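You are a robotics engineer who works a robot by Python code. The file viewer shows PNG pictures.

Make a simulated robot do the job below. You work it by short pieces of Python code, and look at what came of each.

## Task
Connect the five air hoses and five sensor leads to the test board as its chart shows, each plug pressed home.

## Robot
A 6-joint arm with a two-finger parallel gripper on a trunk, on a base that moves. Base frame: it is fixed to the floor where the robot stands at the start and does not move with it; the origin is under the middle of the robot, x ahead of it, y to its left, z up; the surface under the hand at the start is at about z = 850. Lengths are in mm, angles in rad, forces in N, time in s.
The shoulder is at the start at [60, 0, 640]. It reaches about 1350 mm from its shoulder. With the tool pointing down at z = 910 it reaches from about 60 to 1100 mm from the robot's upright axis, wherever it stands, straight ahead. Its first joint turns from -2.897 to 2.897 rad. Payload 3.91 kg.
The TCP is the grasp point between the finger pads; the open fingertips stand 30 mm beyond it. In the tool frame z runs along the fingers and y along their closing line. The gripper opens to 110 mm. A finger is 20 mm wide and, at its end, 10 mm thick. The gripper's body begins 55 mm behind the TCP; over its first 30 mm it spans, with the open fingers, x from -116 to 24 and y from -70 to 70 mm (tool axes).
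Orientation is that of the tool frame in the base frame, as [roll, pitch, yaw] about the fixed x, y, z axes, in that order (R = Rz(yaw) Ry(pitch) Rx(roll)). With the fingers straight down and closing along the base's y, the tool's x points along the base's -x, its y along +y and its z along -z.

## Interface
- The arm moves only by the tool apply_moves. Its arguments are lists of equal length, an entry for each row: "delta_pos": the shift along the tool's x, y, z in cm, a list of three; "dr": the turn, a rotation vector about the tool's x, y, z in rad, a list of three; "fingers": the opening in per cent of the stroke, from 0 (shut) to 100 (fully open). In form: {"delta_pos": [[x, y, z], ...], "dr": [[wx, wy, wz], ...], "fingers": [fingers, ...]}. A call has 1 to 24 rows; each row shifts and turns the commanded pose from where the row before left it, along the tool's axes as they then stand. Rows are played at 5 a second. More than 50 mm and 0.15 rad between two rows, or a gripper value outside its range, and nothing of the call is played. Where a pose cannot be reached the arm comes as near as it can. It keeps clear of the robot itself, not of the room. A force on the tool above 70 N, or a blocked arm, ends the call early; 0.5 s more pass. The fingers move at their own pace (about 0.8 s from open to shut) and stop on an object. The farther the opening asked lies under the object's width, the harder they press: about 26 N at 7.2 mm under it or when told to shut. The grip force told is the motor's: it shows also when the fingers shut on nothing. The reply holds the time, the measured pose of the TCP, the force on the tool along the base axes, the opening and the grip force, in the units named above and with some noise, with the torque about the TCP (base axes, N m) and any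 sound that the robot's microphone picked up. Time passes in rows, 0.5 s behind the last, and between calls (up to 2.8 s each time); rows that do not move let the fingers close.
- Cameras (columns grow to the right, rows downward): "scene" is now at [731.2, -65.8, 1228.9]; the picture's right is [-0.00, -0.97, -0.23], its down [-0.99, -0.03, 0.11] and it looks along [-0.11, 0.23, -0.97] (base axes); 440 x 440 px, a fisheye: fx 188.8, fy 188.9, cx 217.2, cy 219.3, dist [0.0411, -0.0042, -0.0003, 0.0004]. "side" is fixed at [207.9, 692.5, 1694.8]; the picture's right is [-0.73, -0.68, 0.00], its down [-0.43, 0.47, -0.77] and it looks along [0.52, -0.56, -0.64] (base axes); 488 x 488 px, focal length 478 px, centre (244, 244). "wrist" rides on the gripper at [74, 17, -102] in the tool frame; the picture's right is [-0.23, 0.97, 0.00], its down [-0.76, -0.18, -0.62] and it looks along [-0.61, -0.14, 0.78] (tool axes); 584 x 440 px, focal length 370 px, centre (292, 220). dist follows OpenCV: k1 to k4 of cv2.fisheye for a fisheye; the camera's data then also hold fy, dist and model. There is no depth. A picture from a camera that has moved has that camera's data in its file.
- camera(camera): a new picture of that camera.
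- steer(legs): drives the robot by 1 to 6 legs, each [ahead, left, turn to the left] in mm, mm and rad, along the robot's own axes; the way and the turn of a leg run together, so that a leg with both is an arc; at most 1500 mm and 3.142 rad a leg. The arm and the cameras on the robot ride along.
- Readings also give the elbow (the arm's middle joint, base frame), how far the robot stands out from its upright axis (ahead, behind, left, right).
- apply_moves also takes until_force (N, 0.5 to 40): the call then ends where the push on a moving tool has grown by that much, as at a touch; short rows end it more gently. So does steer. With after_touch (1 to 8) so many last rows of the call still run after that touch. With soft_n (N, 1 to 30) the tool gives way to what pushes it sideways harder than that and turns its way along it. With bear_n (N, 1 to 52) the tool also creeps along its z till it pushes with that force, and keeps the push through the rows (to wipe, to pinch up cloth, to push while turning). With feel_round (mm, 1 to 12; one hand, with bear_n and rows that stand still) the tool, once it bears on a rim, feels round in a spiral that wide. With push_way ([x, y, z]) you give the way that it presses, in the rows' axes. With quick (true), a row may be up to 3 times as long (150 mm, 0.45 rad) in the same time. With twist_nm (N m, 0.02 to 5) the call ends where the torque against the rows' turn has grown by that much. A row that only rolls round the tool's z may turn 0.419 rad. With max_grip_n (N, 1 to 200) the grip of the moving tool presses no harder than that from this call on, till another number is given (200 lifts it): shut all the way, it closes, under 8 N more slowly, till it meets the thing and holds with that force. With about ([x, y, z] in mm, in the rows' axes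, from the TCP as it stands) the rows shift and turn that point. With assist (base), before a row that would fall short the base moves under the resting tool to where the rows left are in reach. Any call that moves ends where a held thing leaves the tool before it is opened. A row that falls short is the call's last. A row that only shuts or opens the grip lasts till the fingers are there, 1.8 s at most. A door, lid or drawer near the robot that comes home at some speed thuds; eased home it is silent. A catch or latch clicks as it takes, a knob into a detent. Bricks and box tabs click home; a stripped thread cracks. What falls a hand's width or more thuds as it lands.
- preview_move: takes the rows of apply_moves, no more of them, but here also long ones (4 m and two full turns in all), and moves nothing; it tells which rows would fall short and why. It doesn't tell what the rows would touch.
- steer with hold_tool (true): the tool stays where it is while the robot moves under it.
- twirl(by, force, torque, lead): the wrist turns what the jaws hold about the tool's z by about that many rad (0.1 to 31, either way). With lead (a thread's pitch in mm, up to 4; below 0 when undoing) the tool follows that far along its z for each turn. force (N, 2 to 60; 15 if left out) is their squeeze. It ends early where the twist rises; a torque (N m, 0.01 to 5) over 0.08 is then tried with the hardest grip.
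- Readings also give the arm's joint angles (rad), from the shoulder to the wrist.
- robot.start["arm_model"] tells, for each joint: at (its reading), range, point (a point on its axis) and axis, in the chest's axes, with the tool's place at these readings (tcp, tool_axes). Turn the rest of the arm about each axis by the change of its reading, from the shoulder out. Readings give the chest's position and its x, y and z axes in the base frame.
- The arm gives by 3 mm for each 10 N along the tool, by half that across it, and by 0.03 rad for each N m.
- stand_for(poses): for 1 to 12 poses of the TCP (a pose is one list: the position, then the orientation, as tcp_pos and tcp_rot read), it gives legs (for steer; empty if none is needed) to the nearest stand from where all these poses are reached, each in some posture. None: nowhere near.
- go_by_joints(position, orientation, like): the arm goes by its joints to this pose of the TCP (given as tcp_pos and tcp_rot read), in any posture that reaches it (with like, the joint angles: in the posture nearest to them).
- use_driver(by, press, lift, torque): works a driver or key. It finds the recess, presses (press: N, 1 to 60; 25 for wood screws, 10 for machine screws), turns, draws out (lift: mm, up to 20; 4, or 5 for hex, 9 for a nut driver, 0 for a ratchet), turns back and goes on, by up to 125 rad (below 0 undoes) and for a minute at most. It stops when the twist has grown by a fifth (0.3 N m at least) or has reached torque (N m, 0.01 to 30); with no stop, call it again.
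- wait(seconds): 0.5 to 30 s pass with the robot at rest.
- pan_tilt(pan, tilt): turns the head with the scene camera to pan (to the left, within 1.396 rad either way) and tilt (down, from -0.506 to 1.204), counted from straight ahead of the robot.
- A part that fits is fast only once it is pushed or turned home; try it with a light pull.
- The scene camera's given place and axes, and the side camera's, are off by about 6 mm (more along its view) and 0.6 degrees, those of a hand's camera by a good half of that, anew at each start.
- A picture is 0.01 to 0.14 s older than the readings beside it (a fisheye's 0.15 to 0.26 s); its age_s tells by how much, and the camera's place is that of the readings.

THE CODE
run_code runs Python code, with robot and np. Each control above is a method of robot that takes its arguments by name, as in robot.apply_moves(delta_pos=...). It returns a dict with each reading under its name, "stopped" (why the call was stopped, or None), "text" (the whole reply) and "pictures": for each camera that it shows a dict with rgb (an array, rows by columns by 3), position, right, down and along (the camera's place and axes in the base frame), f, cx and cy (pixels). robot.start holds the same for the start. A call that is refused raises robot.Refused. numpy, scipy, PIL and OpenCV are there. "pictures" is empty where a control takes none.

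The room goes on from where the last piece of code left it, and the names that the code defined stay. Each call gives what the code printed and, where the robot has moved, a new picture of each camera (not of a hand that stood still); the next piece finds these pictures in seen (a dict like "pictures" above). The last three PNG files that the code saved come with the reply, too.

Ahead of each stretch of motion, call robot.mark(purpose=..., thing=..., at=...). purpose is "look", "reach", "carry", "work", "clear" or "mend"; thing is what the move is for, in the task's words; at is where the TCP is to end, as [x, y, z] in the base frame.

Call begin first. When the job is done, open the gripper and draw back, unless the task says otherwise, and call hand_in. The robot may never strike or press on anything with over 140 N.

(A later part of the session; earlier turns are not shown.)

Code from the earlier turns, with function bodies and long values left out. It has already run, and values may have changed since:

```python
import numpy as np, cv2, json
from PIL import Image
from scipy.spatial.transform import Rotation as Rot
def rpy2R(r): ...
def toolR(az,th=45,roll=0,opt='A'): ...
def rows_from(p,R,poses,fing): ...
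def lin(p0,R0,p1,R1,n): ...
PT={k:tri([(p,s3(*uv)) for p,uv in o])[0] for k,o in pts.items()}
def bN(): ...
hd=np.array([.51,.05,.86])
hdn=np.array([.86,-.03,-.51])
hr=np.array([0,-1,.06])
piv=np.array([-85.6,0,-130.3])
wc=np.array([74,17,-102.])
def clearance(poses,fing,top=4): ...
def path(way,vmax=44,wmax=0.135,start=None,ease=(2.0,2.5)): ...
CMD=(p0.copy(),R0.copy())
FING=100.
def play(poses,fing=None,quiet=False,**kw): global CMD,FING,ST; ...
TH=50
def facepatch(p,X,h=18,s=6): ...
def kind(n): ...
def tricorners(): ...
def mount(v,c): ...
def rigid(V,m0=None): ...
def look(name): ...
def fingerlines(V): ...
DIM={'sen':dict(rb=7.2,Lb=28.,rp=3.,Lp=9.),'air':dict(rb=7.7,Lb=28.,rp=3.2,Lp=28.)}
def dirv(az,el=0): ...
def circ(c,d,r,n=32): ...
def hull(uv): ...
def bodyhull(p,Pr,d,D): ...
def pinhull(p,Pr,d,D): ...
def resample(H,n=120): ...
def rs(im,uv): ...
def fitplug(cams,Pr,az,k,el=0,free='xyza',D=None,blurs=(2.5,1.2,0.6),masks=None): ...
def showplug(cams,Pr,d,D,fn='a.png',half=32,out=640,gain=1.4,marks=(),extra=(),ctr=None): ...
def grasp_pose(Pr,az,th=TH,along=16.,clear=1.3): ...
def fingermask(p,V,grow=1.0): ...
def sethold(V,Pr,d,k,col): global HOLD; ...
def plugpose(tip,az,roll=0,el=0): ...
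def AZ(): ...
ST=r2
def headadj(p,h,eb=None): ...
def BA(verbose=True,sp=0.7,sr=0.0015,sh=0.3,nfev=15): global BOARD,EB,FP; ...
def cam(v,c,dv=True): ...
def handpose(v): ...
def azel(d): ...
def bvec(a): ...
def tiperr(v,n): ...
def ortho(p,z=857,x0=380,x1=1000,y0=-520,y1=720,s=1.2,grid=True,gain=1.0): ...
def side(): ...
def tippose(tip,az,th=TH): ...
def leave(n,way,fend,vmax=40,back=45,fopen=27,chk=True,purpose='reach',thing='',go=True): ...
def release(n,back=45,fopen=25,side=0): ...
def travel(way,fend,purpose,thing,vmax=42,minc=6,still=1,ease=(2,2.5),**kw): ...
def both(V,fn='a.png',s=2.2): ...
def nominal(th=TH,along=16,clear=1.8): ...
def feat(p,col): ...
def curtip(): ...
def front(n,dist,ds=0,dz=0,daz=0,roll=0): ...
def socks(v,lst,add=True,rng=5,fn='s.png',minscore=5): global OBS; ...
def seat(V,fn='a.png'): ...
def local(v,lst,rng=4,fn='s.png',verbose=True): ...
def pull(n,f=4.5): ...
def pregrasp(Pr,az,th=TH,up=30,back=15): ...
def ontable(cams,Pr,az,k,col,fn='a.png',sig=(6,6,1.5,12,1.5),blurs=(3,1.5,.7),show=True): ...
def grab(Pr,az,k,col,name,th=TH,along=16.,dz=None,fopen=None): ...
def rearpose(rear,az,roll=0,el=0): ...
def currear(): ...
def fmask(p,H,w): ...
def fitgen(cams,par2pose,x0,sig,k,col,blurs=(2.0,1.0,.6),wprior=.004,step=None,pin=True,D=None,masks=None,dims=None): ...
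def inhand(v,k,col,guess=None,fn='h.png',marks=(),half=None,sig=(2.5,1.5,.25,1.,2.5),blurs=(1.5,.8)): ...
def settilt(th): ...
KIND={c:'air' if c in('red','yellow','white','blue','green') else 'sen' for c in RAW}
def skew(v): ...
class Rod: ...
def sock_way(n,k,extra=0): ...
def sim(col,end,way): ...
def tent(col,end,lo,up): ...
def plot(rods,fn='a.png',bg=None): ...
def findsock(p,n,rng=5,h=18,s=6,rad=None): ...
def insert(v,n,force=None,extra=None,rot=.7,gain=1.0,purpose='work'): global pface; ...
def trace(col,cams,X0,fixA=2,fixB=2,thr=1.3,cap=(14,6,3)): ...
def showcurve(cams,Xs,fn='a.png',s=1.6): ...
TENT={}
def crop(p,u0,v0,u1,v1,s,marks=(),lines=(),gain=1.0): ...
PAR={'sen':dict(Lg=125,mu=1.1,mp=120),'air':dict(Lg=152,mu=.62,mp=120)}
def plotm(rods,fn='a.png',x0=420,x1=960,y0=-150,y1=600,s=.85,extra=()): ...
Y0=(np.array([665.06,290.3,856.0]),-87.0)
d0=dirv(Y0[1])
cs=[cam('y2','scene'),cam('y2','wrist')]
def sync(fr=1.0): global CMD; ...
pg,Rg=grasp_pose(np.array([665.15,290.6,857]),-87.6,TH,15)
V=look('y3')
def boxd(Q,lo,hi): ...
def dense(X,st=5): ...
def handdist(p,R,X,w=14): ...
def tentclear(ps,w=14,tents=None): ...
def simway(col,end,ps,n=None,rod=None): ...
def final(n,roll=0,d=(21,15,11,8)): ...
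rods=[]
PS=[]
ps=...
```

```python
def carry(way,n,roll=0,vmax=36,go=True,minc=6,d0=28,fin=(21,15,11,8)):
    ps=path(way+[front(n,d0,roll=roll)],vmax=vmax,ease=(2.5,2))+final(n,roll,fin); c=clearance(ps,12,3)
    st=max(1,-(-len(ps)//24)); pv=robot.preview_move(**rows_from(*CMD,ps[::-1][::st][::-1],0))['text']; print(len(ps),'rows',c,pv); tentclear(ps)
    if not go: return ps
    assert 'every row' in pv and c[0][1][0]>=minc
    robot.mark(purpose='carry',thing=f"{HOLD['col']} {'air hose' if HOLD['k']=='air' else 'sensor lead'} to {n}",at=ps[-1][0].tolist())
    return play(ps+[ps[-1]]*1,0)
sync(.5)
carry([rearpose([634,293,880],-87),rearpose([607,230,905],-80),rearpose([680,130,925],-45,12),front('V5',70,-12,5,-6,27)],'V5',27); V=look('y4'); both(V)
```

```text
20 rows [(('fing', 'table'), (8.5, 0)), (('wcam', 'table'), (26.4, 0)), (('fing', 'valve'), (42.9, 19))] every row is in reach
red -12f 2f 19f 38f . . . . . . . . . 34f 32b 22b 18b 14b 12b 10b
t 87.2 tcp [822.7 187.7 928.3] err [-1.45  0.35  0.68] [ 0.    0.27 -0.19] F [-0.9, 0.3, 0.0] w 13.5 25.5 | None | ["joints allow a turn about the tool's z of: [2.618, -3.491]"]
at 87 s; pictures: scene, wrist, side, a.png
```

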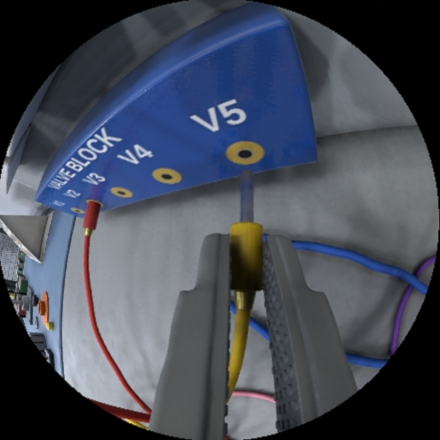

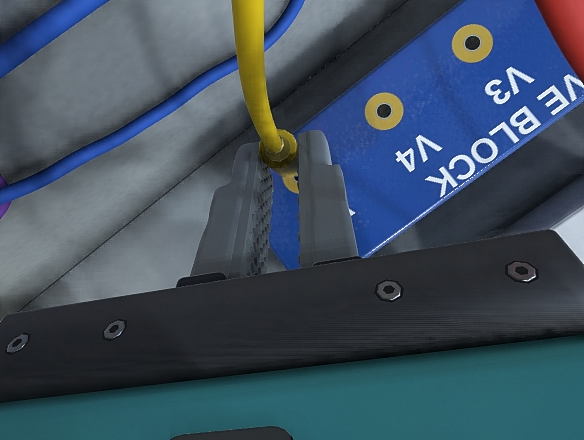

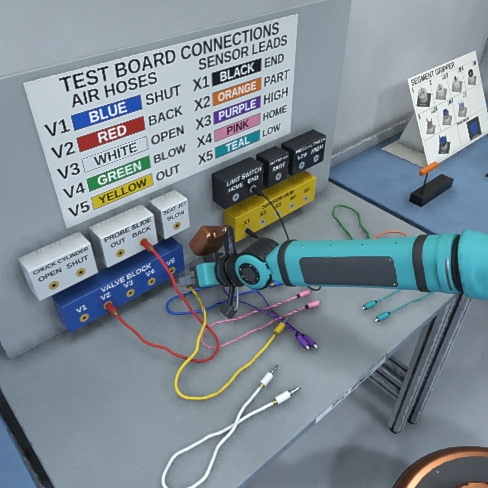

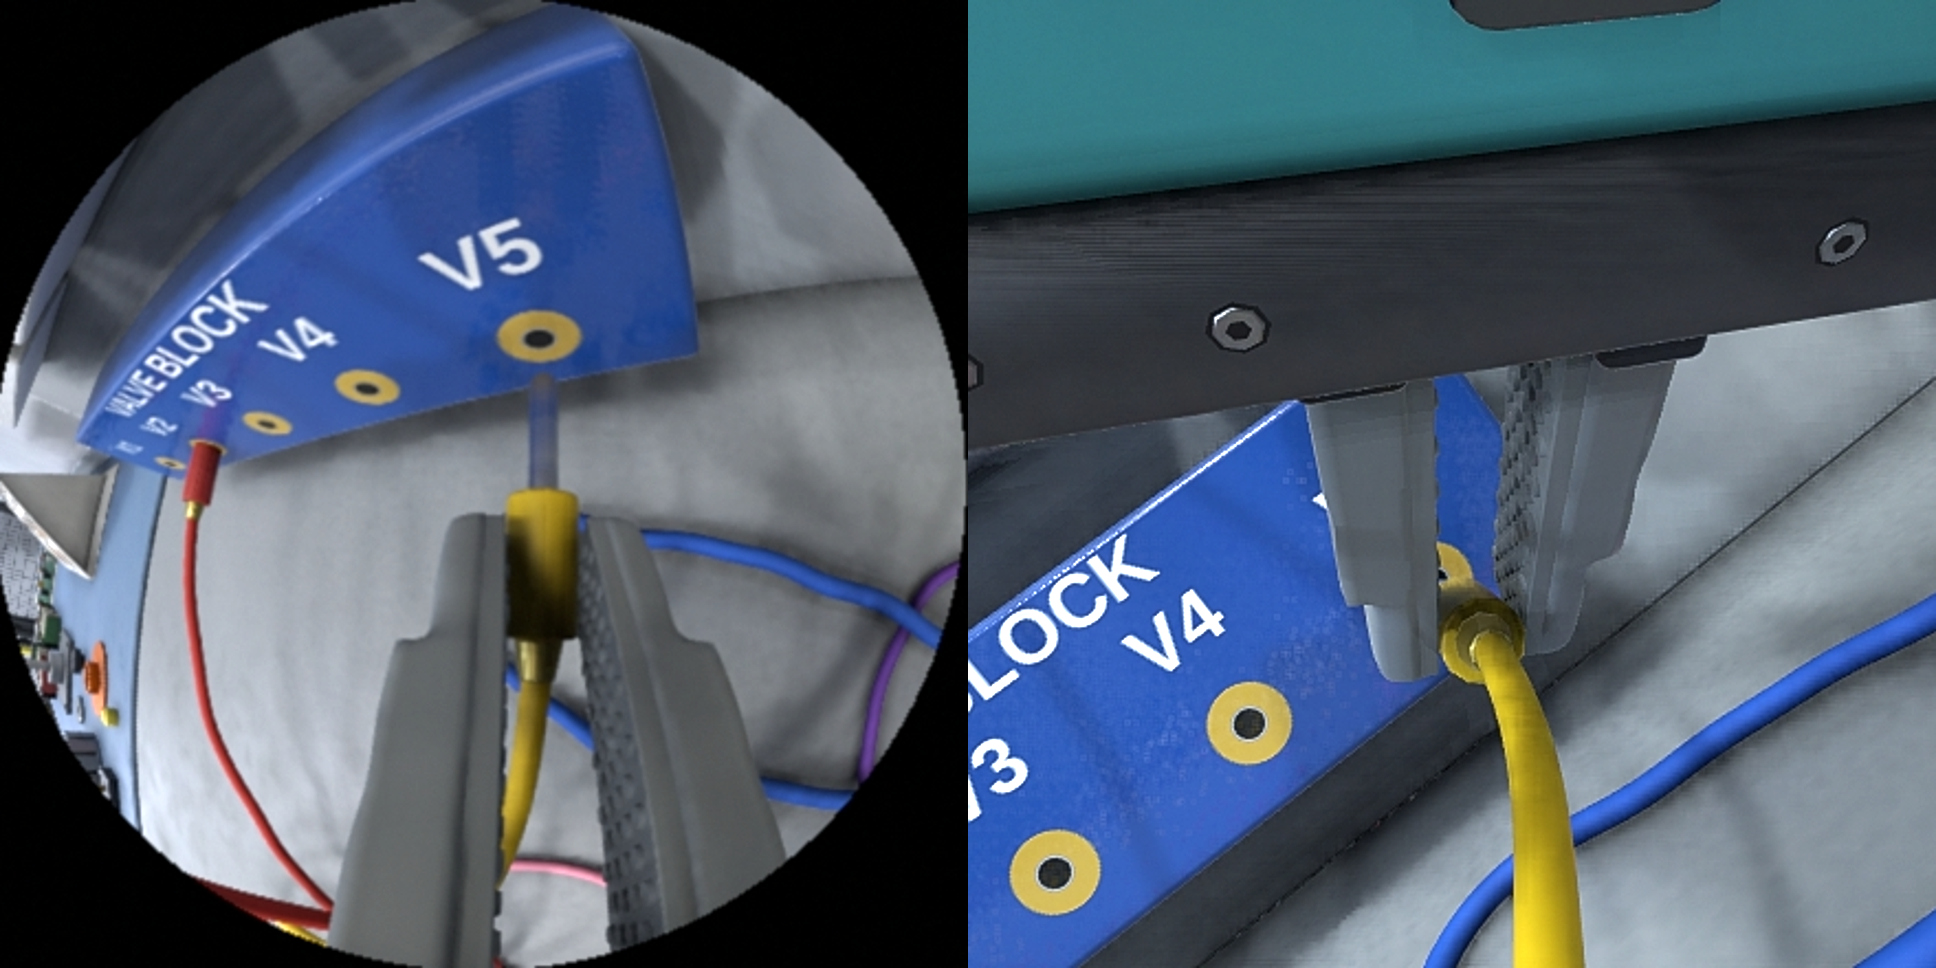

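```python
local('y4',[('scene','V5'),('scene','V4'),('scene','V3'),('wrist','V4'),('wrist','V3')])
print(inhand('y4','air','yellow',marks=[PT['V5']],half=48)); print(tiperr('y4','V5'))
```

```text
local y4 [('s', 'V5'), ('s', 'V4'), ('s', 'V3'), ('w', 'V4'), ('w', 'V3')] dv [-0.75 -0.32 -0.85] [-0.03  0.01  0.01] dh [-0.2   0.2  -0.08] res px [-0.1, -0.1, 0.1, 0.1, 0.0, 0.3, 0.1, -0.1, -0.1, 0.1]
change fwd,up,side,yaw,pitch [-0.45 -0.21  0.11 -0.87 -0.52] score 2.84
hold rear [11.02  0.24 18.62] tilt 49.8 yaw -0.9
(array([829.84, 196.11, 909.29]), array([-6.4, -0.8]))
[-10.7   -0.17  -1.08]
at 87 s; pictures: s.png, h.png
```

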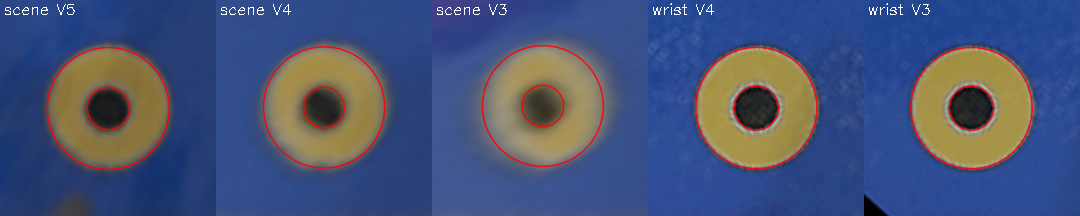

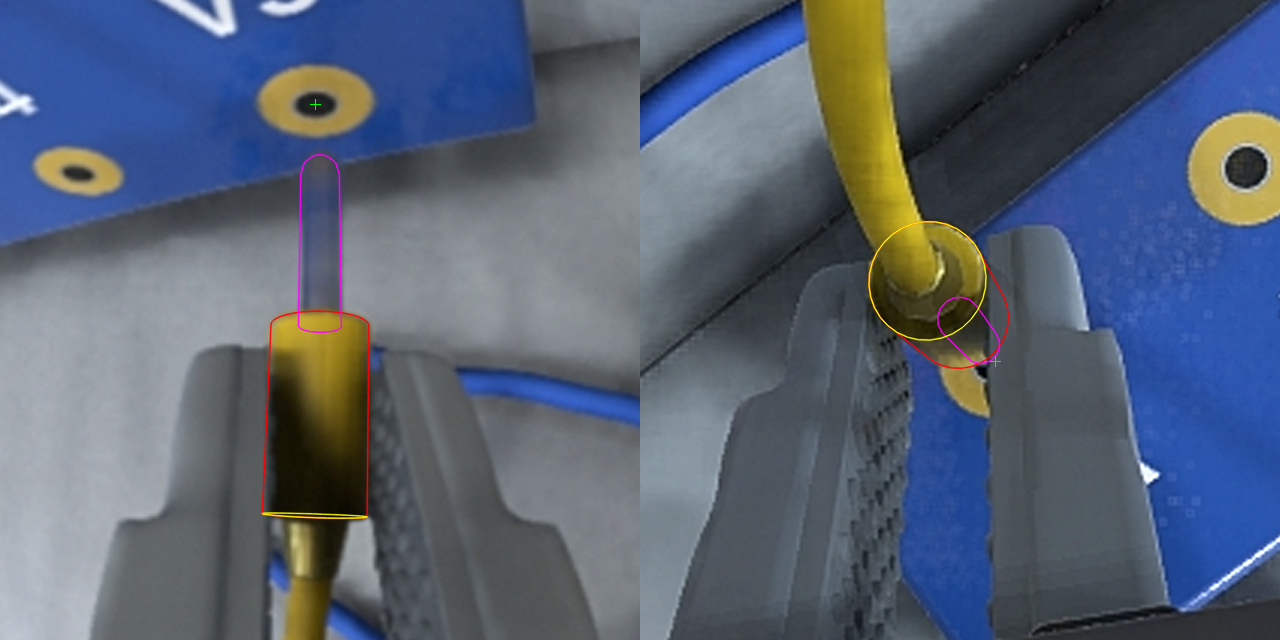

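```python
def tablemap(fn='b.png',x0=430,x1=960,y0=-150,y1=600,s=1.9): Image.fromarray(ortho(side(),x0=x0,x1=x1,y0=y0,y1=y1,s=s,gain=1.2)).save(fn)
r,dep=insert('y4','V5')
if 'snap' in r['text']: pull('V5',6)
V=look('y5'); seat(V); tablemap()
```

```text
err [-10.7   -0.17  -1.08] turn [-0.06 -0.55  0.05] 14 rows
t 90.6 tcp [861.8 182.8 928.1] err [-6.66  0.07 -0.66] [0.1  0.53 0.28] F [-2.8, 3.4, -2.0] w 13.5 25.7 | stopped in row 14: the force on the tool changed by as much as was asked; the commanded pose now lies on the row's line, as far along as the tool got | ["joints allow a turn about the tool's z of: [2.618, -3.316]", 'heard: snap', "stopped in row 14: the force on the tool changed by as much as was asked; the commanded pose now lies on the row's line, as far along as the tool got"]
depth [28.88 -0.67 -0.66] of 29.5
t 92.1 tcp [861.6 183.1 927.8] err [ 5.17 -0.3  -0.3 ] [-0.18 -0.43 -0.27] F [0.3, 1.7, -0.8] w 13.5 26.1 | stopped in row 5: the force on the tool changed by as much as was asked; the commanded pose now lies on the row's line, as far along as the tool got | ["joints allow a turn about the tool's z of: [2.618, -3.316]", "stopped in row 5: the force on the tool changed by as much as was asked; the commanded pose now lies on the row's line, as far along as the tool got"]
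pull: moved [-0.23  0.28 -0.3 ] force along n -3.2 -> 0.1
at 92 s; pictures: scene, wrist, side, a.png, b.png
```

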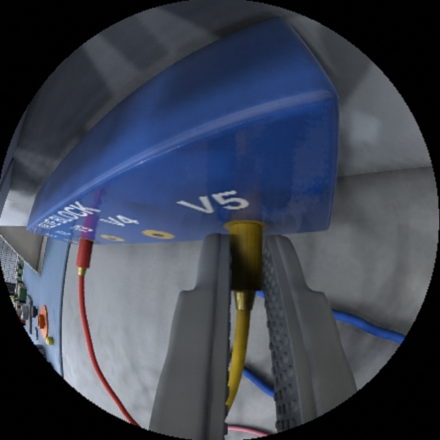

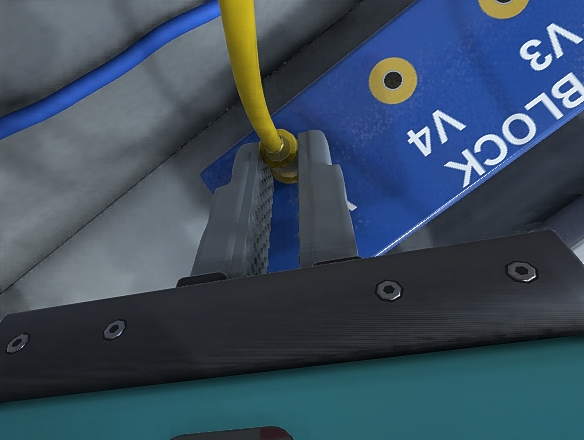

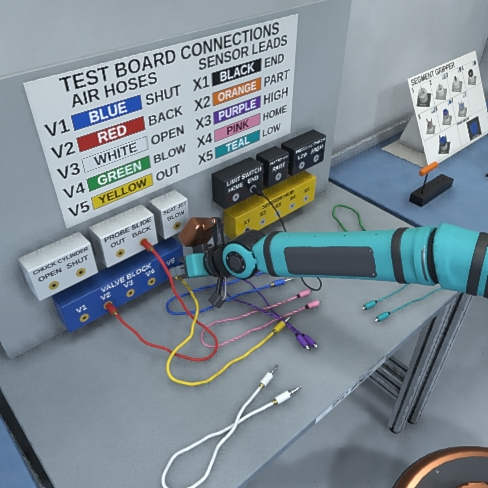

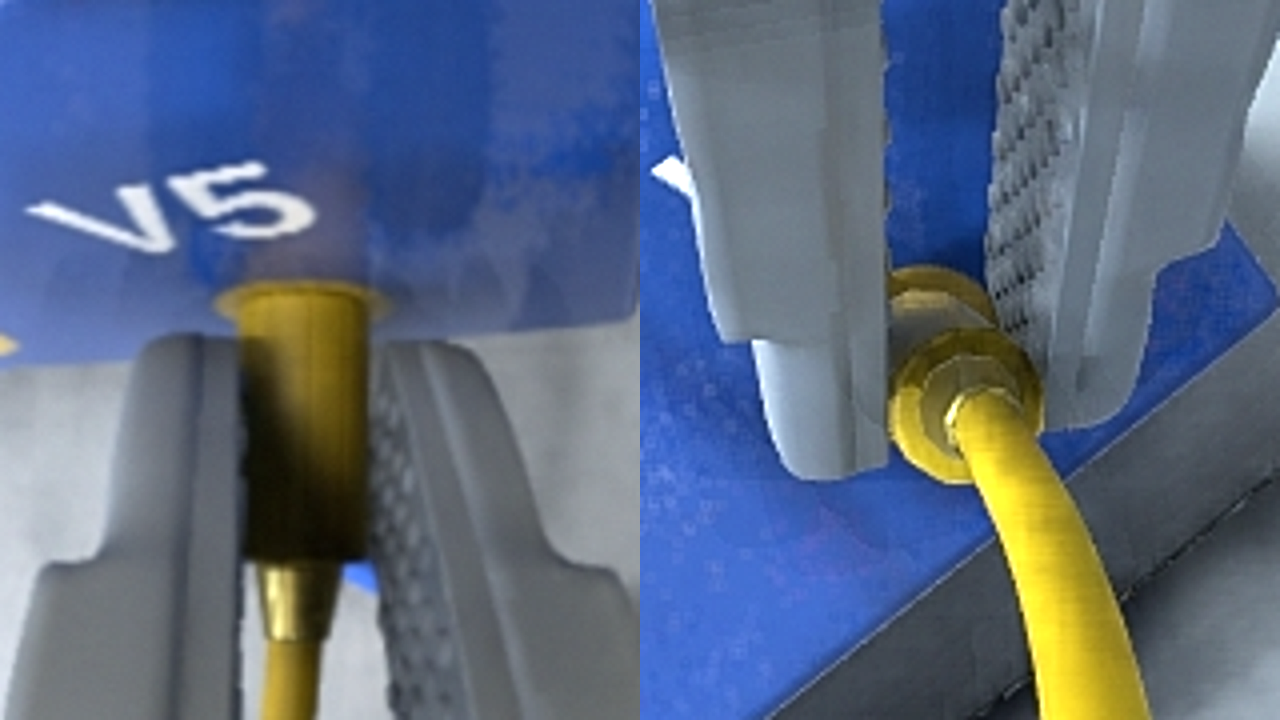

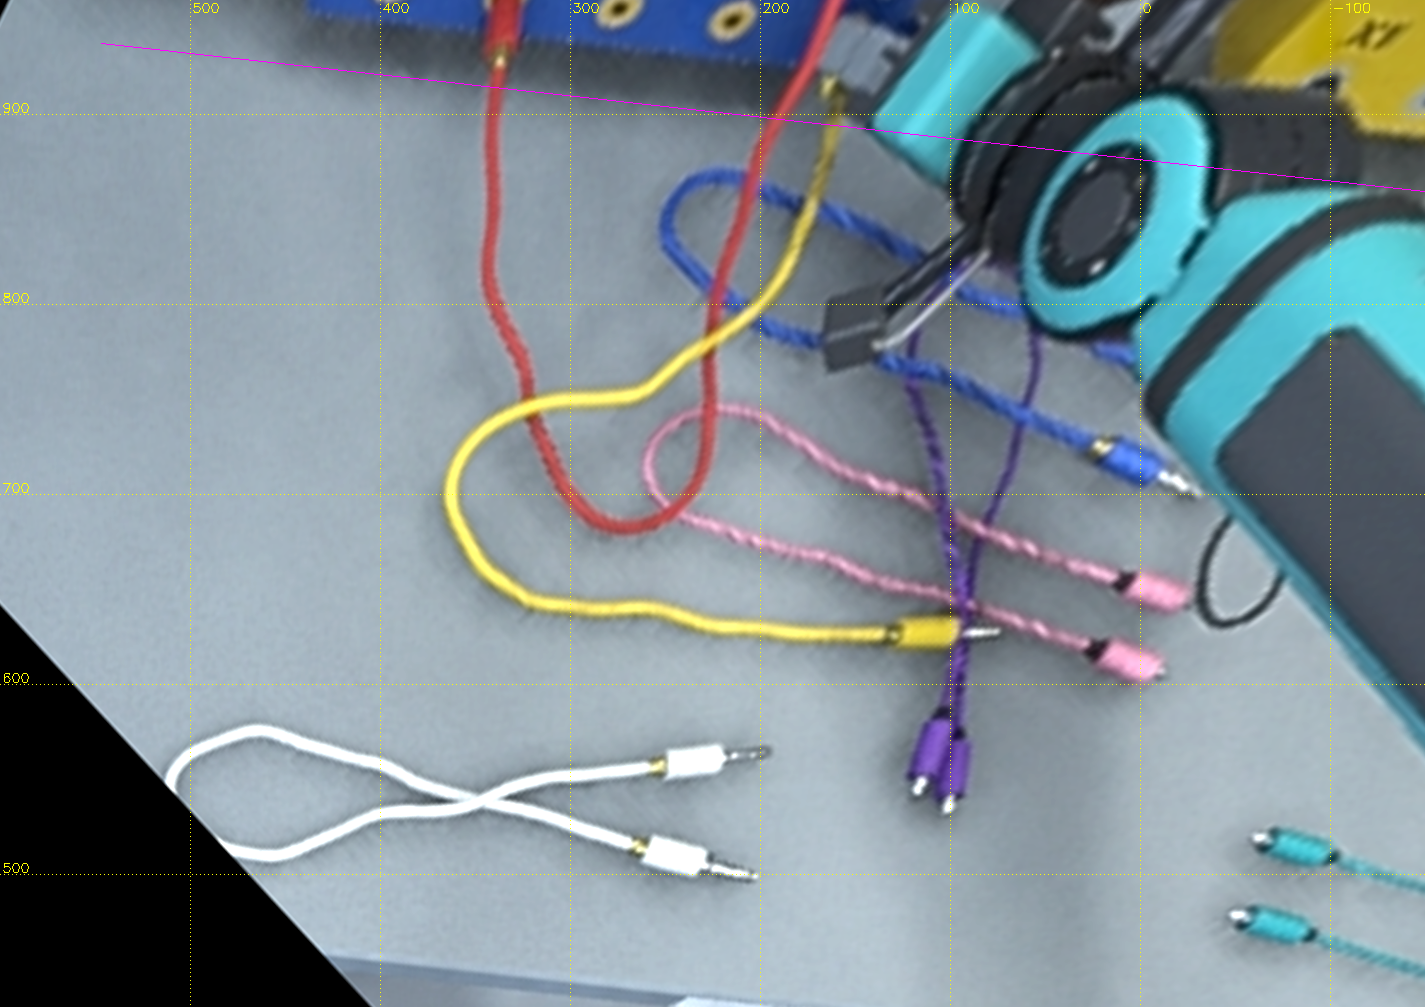

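```python
def travel(way,fend,purpose,thing,vmax=42,minc=6,still=1,ease=(2,3),go=True,**kw):
    ps=path(way,vmax=vmax,ease=ease); fg=np.linspace(FING,fend,len(ps)+1)[1:] if FING>0 else np.zeros(len(ps))
    c=clearance(ps,np.maximum(fg,11),3); st=max(1,-(-len(ps)//24)); pv=robot.preview_move(**rows_from(*CMD,ps[::-1][::st][::-1],float(fend)))['text']
    print(len(ps),'rows',c,pv); tentclear(ps,fend*1.1)
    if not go: return ps
    assert 'every row' in pv and c[0][1][0]>=minc
    robot.mark(purpose=purpose,thing=thing,at=ps[-1][0].tolist())
    return play(ps+[ps[-1]]*still,np.r_[fg,[fg[-1]]*still],**kw)
release('V5')
pre=pregrasp((627,126),-90)
travel([tippose([690,110,955],-45),(pre[0]+[4,-4,22],toolR(-84,TH)),pre],26,'reach','yellow air hose, second plug',still=2); V=look('y6'); both(V)
cs=[cam('y6','scene'),cam('y6','wrist')]; Pr,az=ontable(cs,(627,126),-90,'air','yellow','b.png')
```

```text
t 93.9 tcp [822.2 175.3 952.7] err [ 2.09  1.25 -0.95] [ 0.02 -0.5   0.1 ] F [-0.3, -0.5, 0.2] w 27.5 0.0 | None | ["joints allow a turn about the tool's z of: [2.618, -3.316]"]
14 rows [(('fing', 'table'), (31.3, 13)), (('fing', 'V5'), (36.8, 0)), (('wcam', 'table'), (48.6, 13))] every row is in reach
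red . . . . . . . . . . . . 28c 19c
t 97.3 tcp [626.8 148.2 905.7] err [-0.2   0.22 -2.54] [ 0.27 -0.5   0.21] F [-0.5, -0.5, 0.0] w 28.2 0.1 | None | ['mean force: [-0.05, -0.44, -0.26]', "joints allow a turn about the tool's z of: [0.698, -5.061]"]
yellow rear [626.48 127.93 856.82] mid z 856.65 az,el [-89.41  -0.72] score 4.09
at 97 s; pictures: scene, wrist, side, a.png, b.png
```

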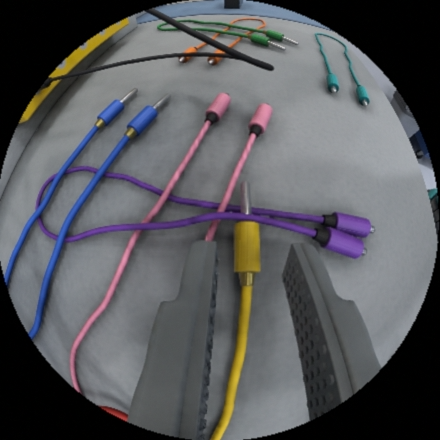

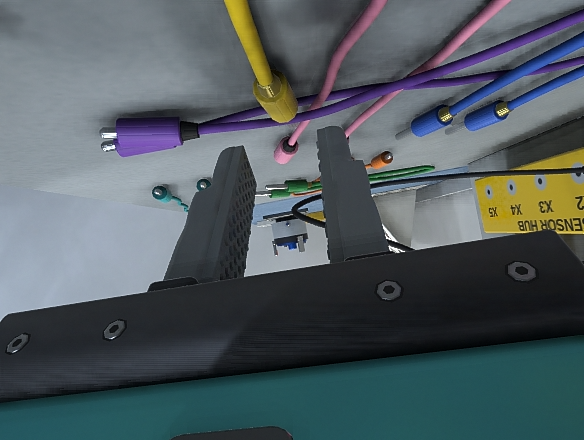

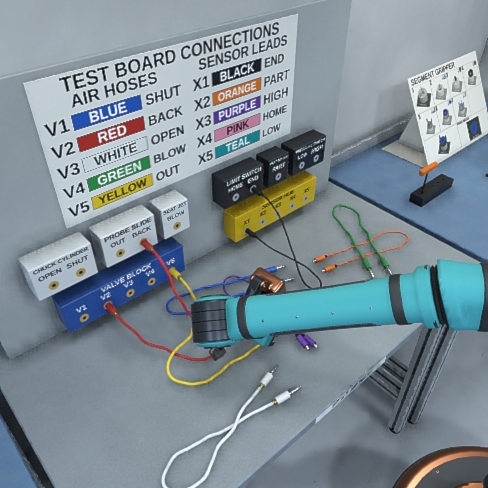

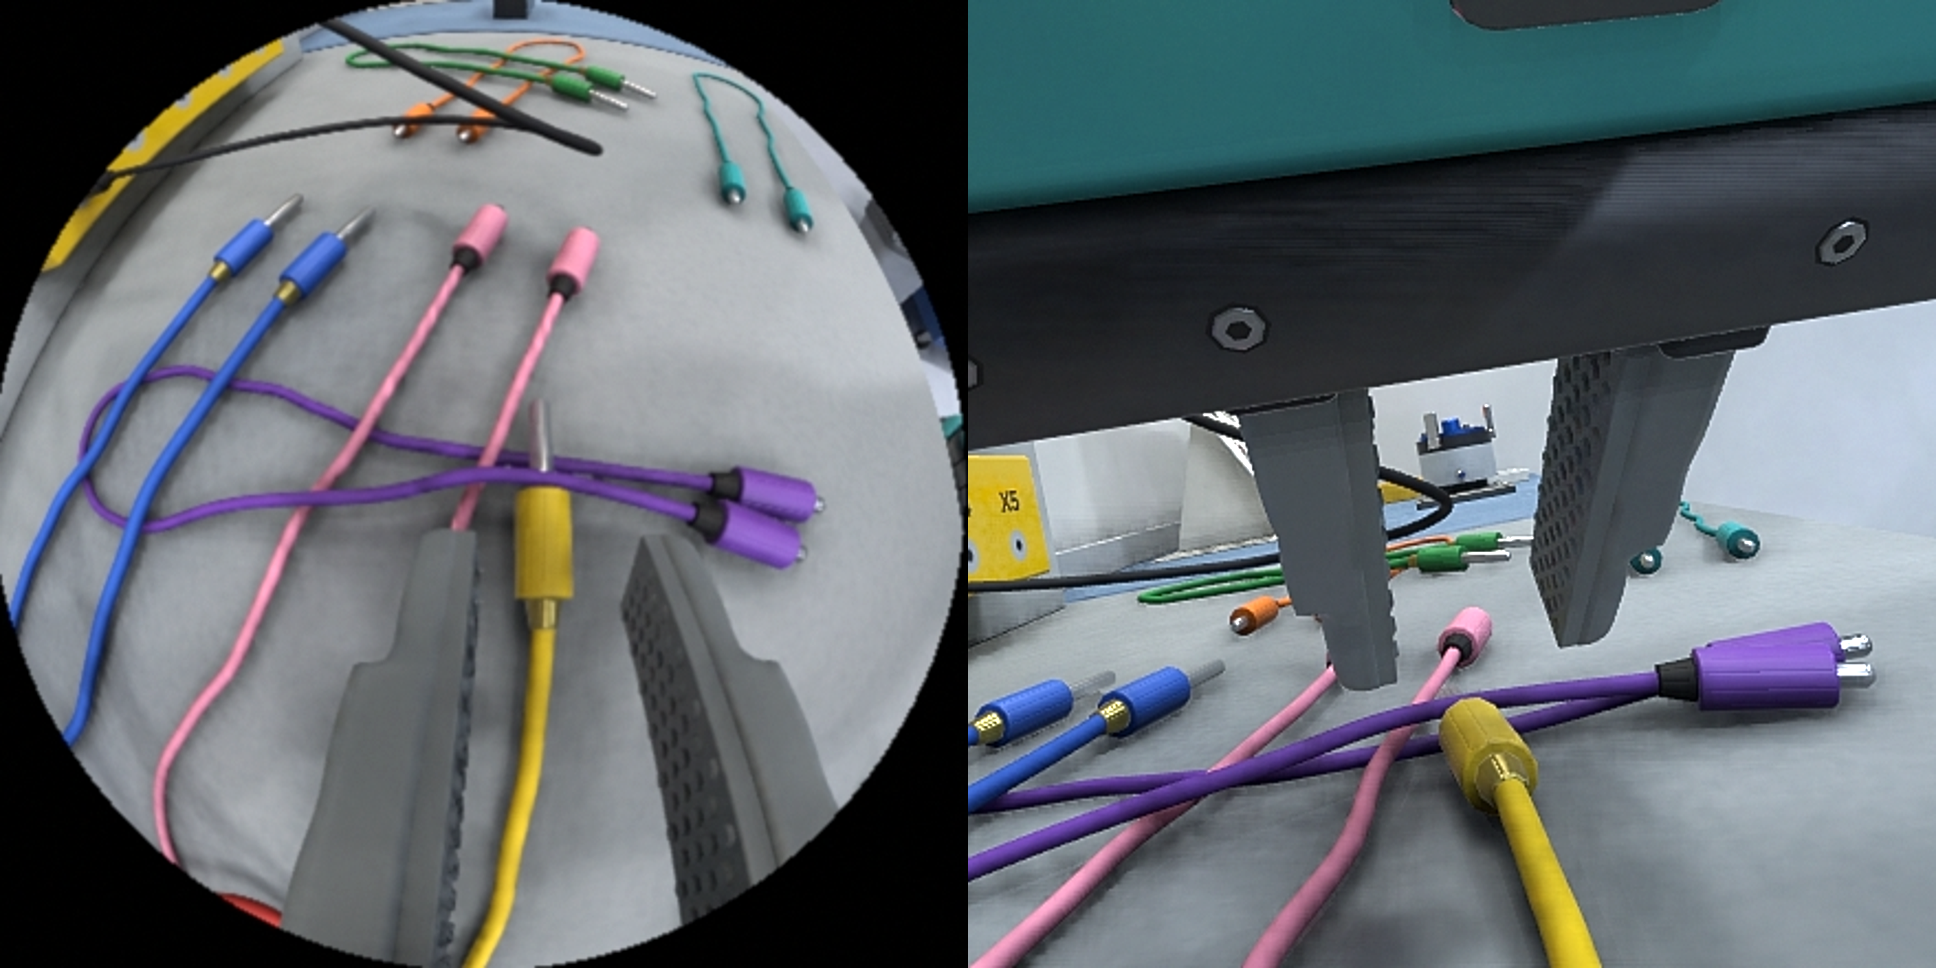

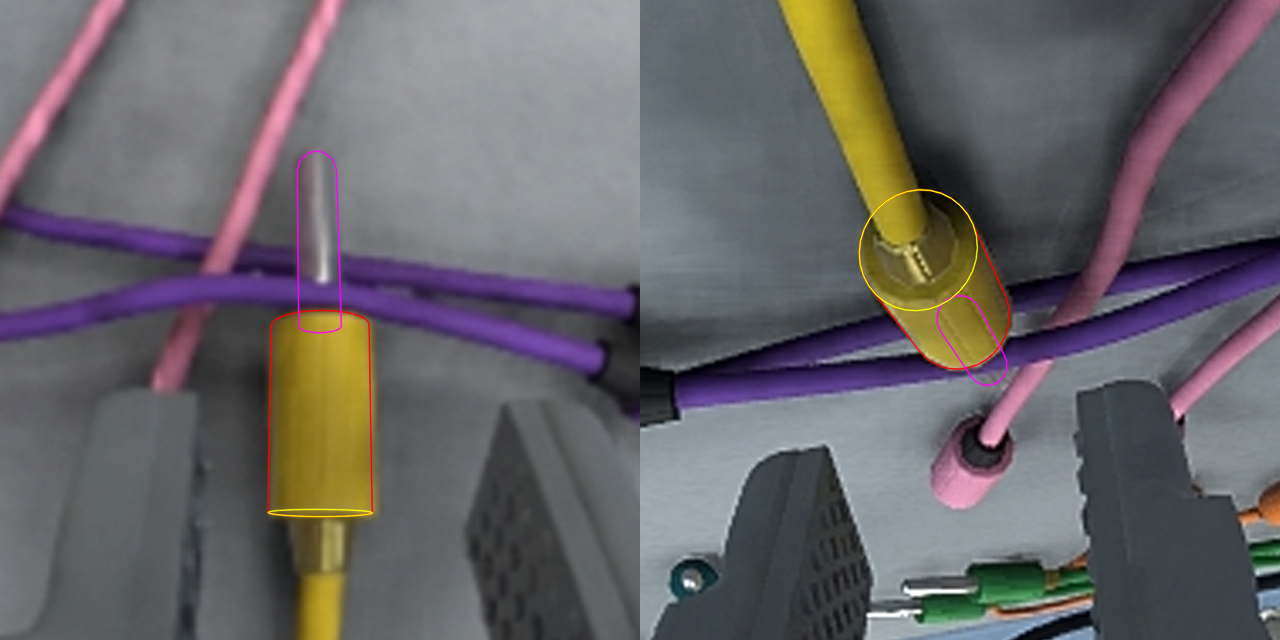

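```python
import inspect
V=look('y6b'); both(V)
print(DIM,TH,CMD[0],ST['tcp_pos'])
```

```text
{'sen': {'rb': 6.8, 'Lb': 27.0, 'rp': 2.75, 'Lp': 9.5}, 'air': {'rb': 7.3, 'Lb': 27.5, 'rp': 3.2, 'Lp': 29.5}} 50 [627.   147.98 908.24] [626.8, 148.2, 905.7]
at 97 s; pictures: a.png
```

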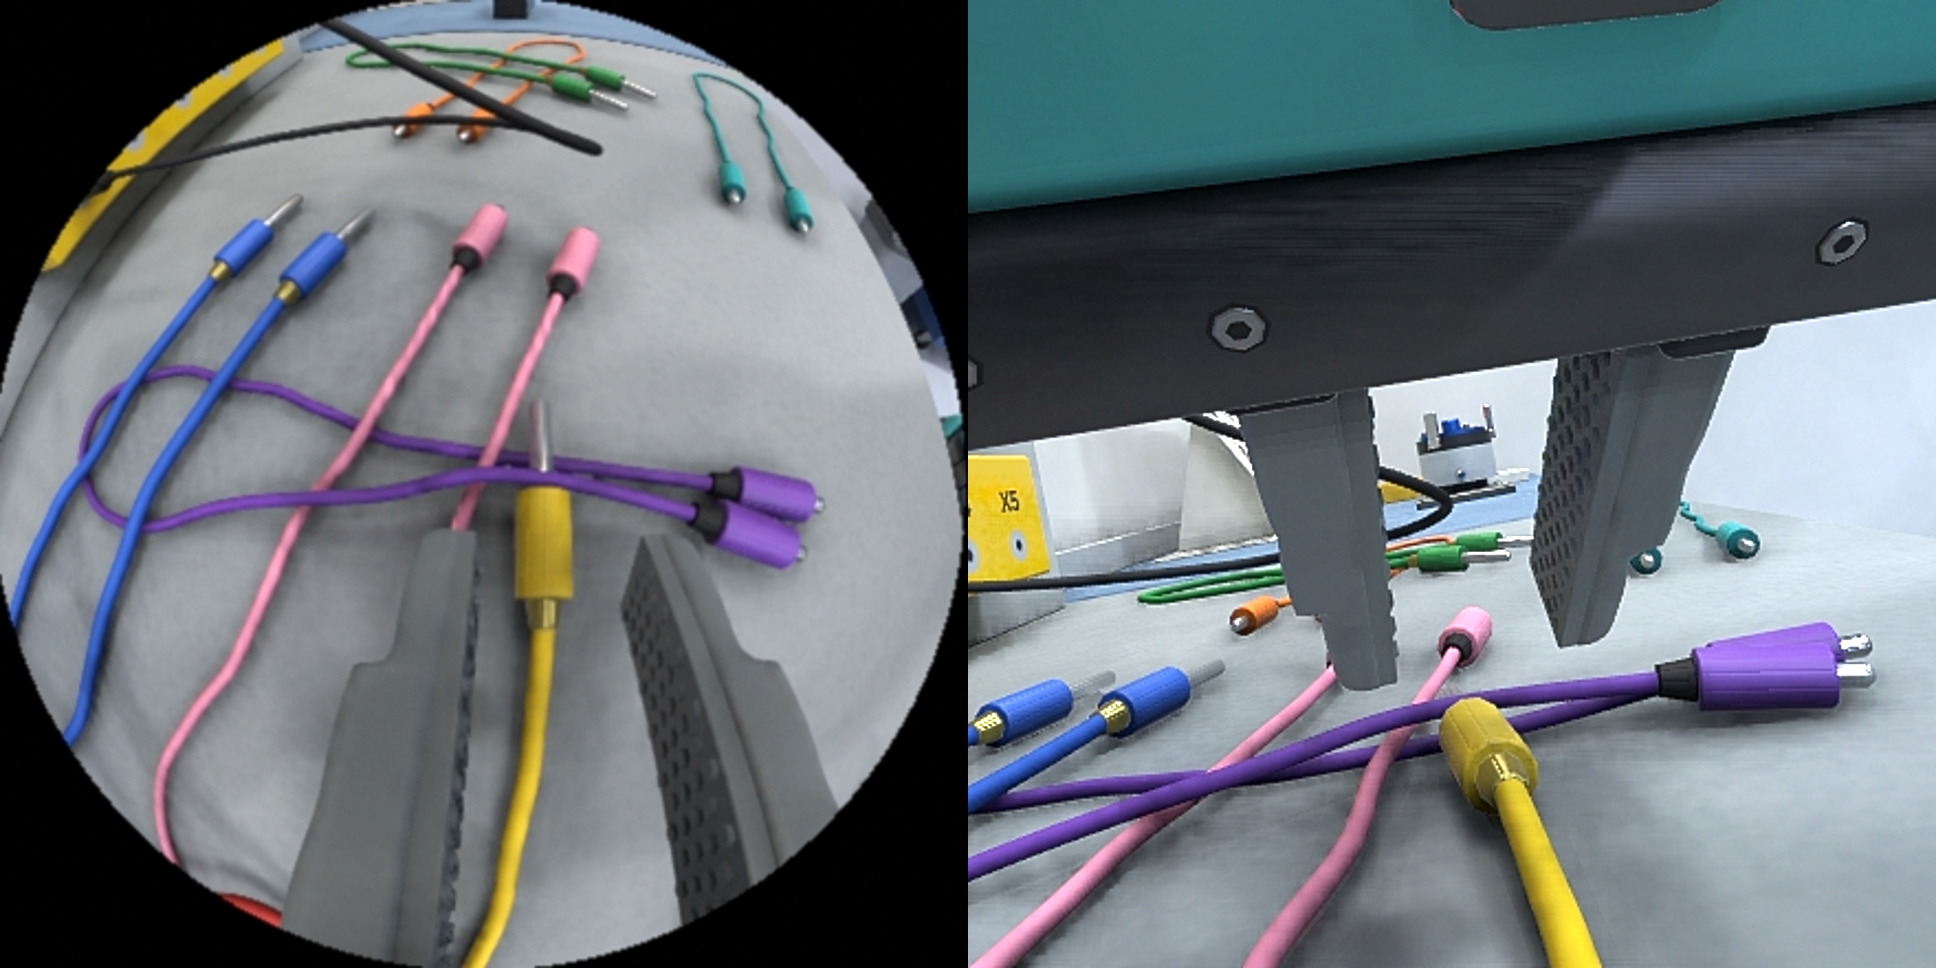

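```python
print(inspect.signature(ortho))
c=cam('y6b','scene'); w=cam('y6b','wrist')
ims=[]
for p in (c,w):
    im=ortho(p,z=852.5,x0=585,x1=675,y0=70,y1=170,s=9,gain=1.2).copy()
    for op in (11,):
        for sg in (-1,1):
            q=[Pr+8.6*dirv(az)+sg*a*dirv(az+90) for a in (op,op+10)]
            q=[(int((170-a[1])*9),int((675-a[0])*9)) for a in q]; cv2.line(im,q[0],q[1],(0,255,0),2)
    ims.append(im)
Image.fromarray(np.hstack(ims)).save('a.png')
tablemap()
```

```text
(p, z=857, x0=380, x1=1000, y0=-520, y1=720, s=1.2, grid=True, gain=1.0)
at 97 s; pictures: a.png, b.png
```

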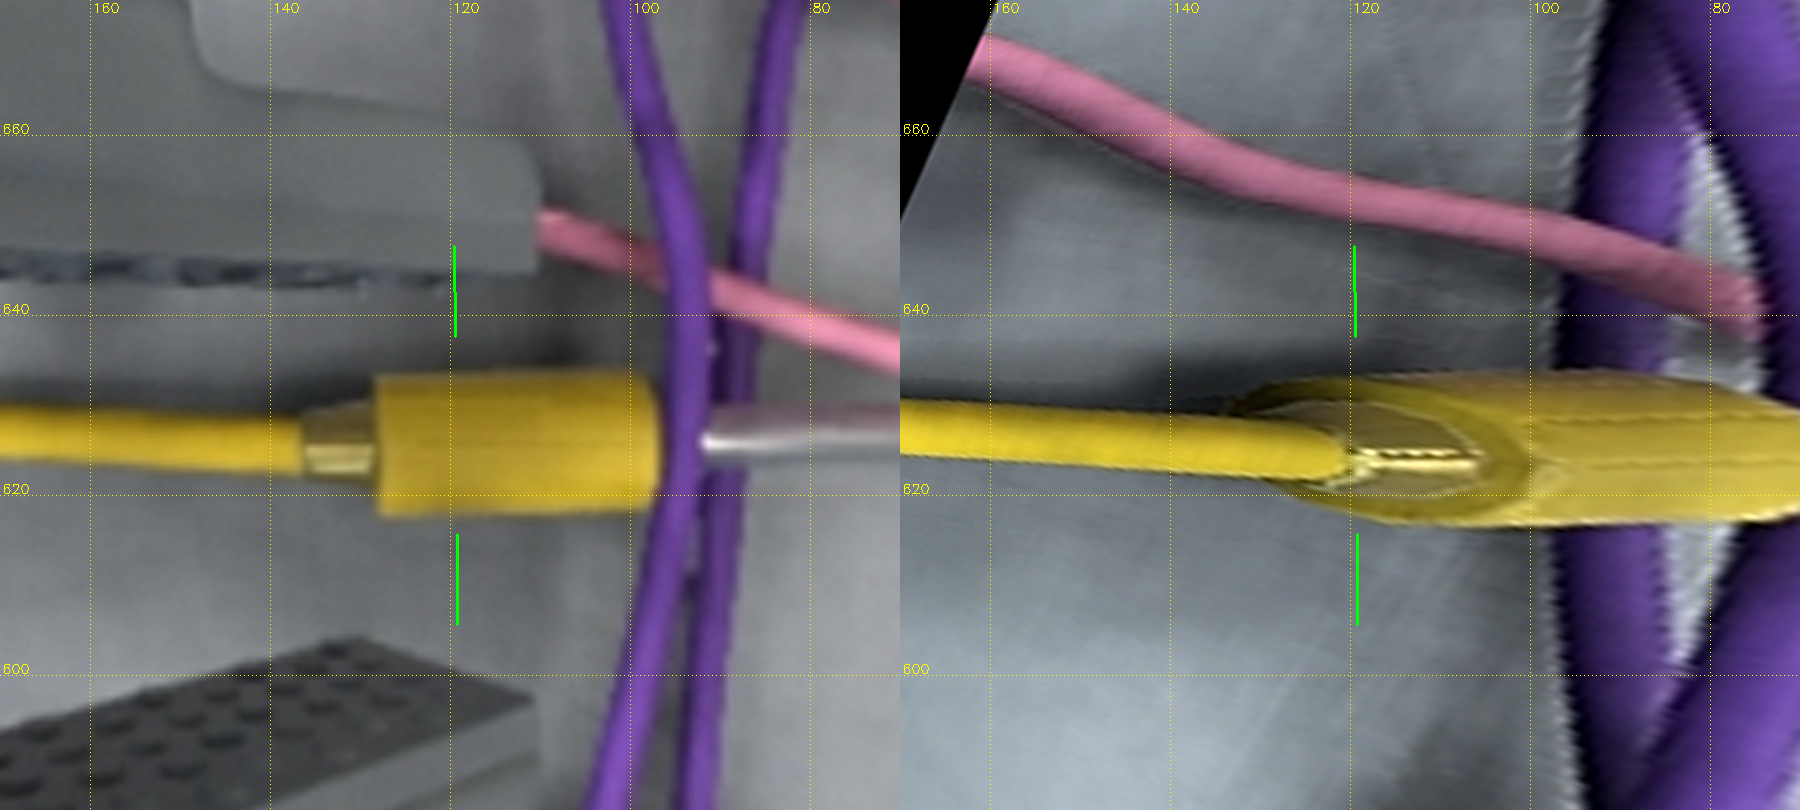

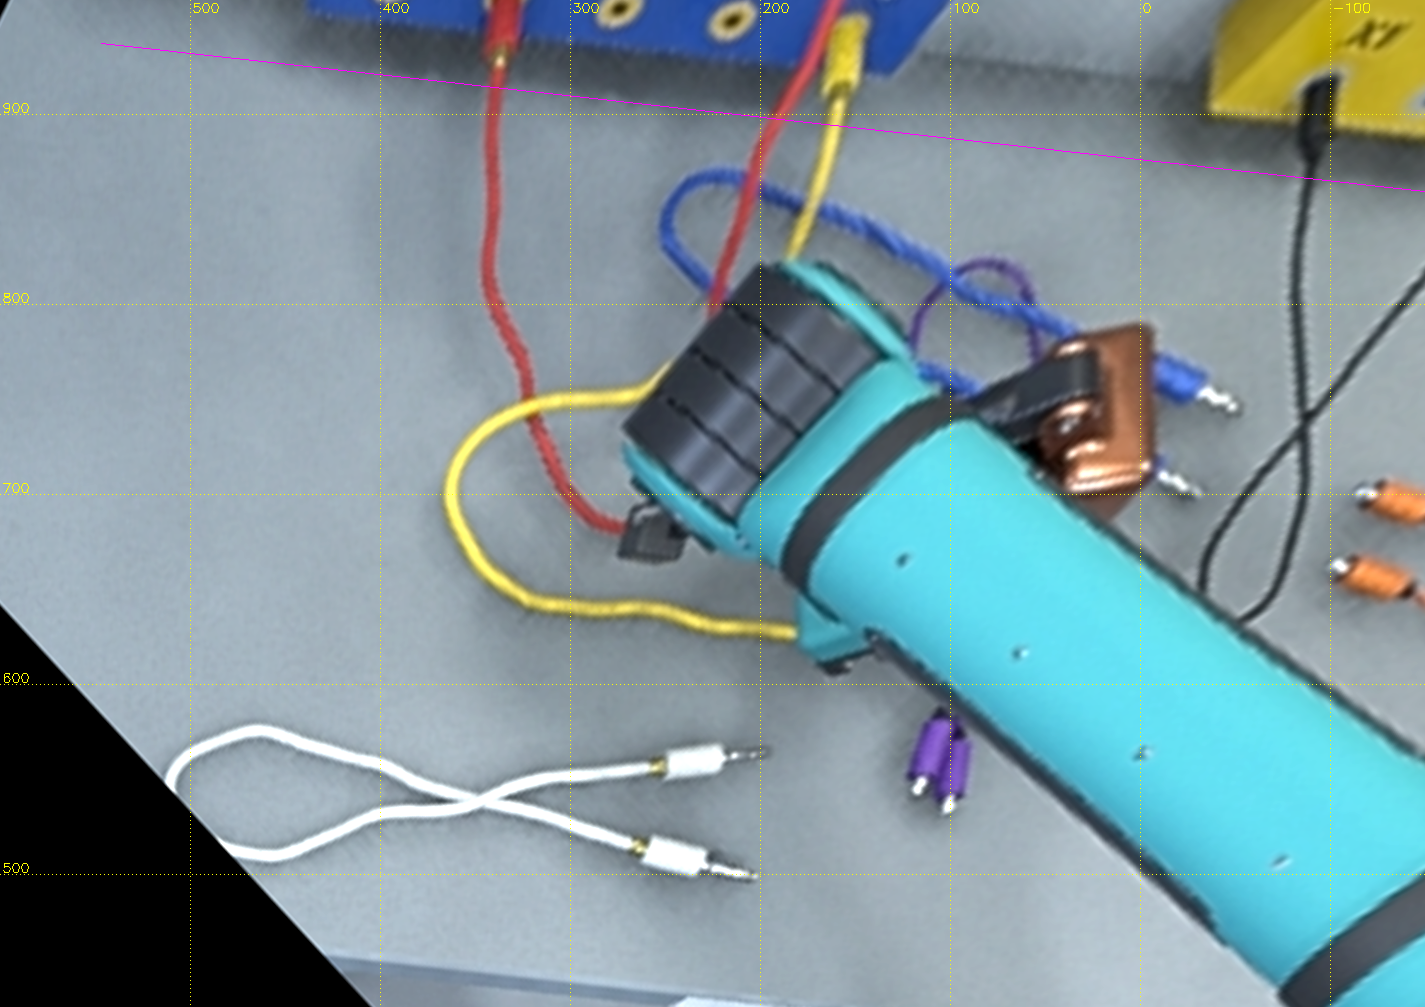

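```python
r=grab(Pr,az,'air','yellow','y7',along=14.5,dz=0,fopen=21.5)
```

```text
[(('fing', 'table'), (1.3, 3)), (('wcam', 'table'), (18.6, 3)), (('body', 'table'), (45.2, 3))]
t 99.6 tcp [627.6 137.  880.8] err [1.21 0.59 2.56] [-0.02  0.24 -0.47] F [0.0, 0.1, -1.2] w 13.7 25.9 | None | ['mean force: [-0.14, 0.09, -0.19]', "joints allow a turn about the tool's z of: [0.698, -5.236]"]
change fwd,up,side,yaw,pitch [ 0.34  0.01 -0.03  0.81 -0.17] score 2.66
hold rear [11.03 -0.14 20.77] tilt 50.2 yaw 0.8
(array([627.39, 128.17, 859.  ]), array([-89.1,  -0.2]))
at 100 s; pictures: scene, wrist, side, h.png
```

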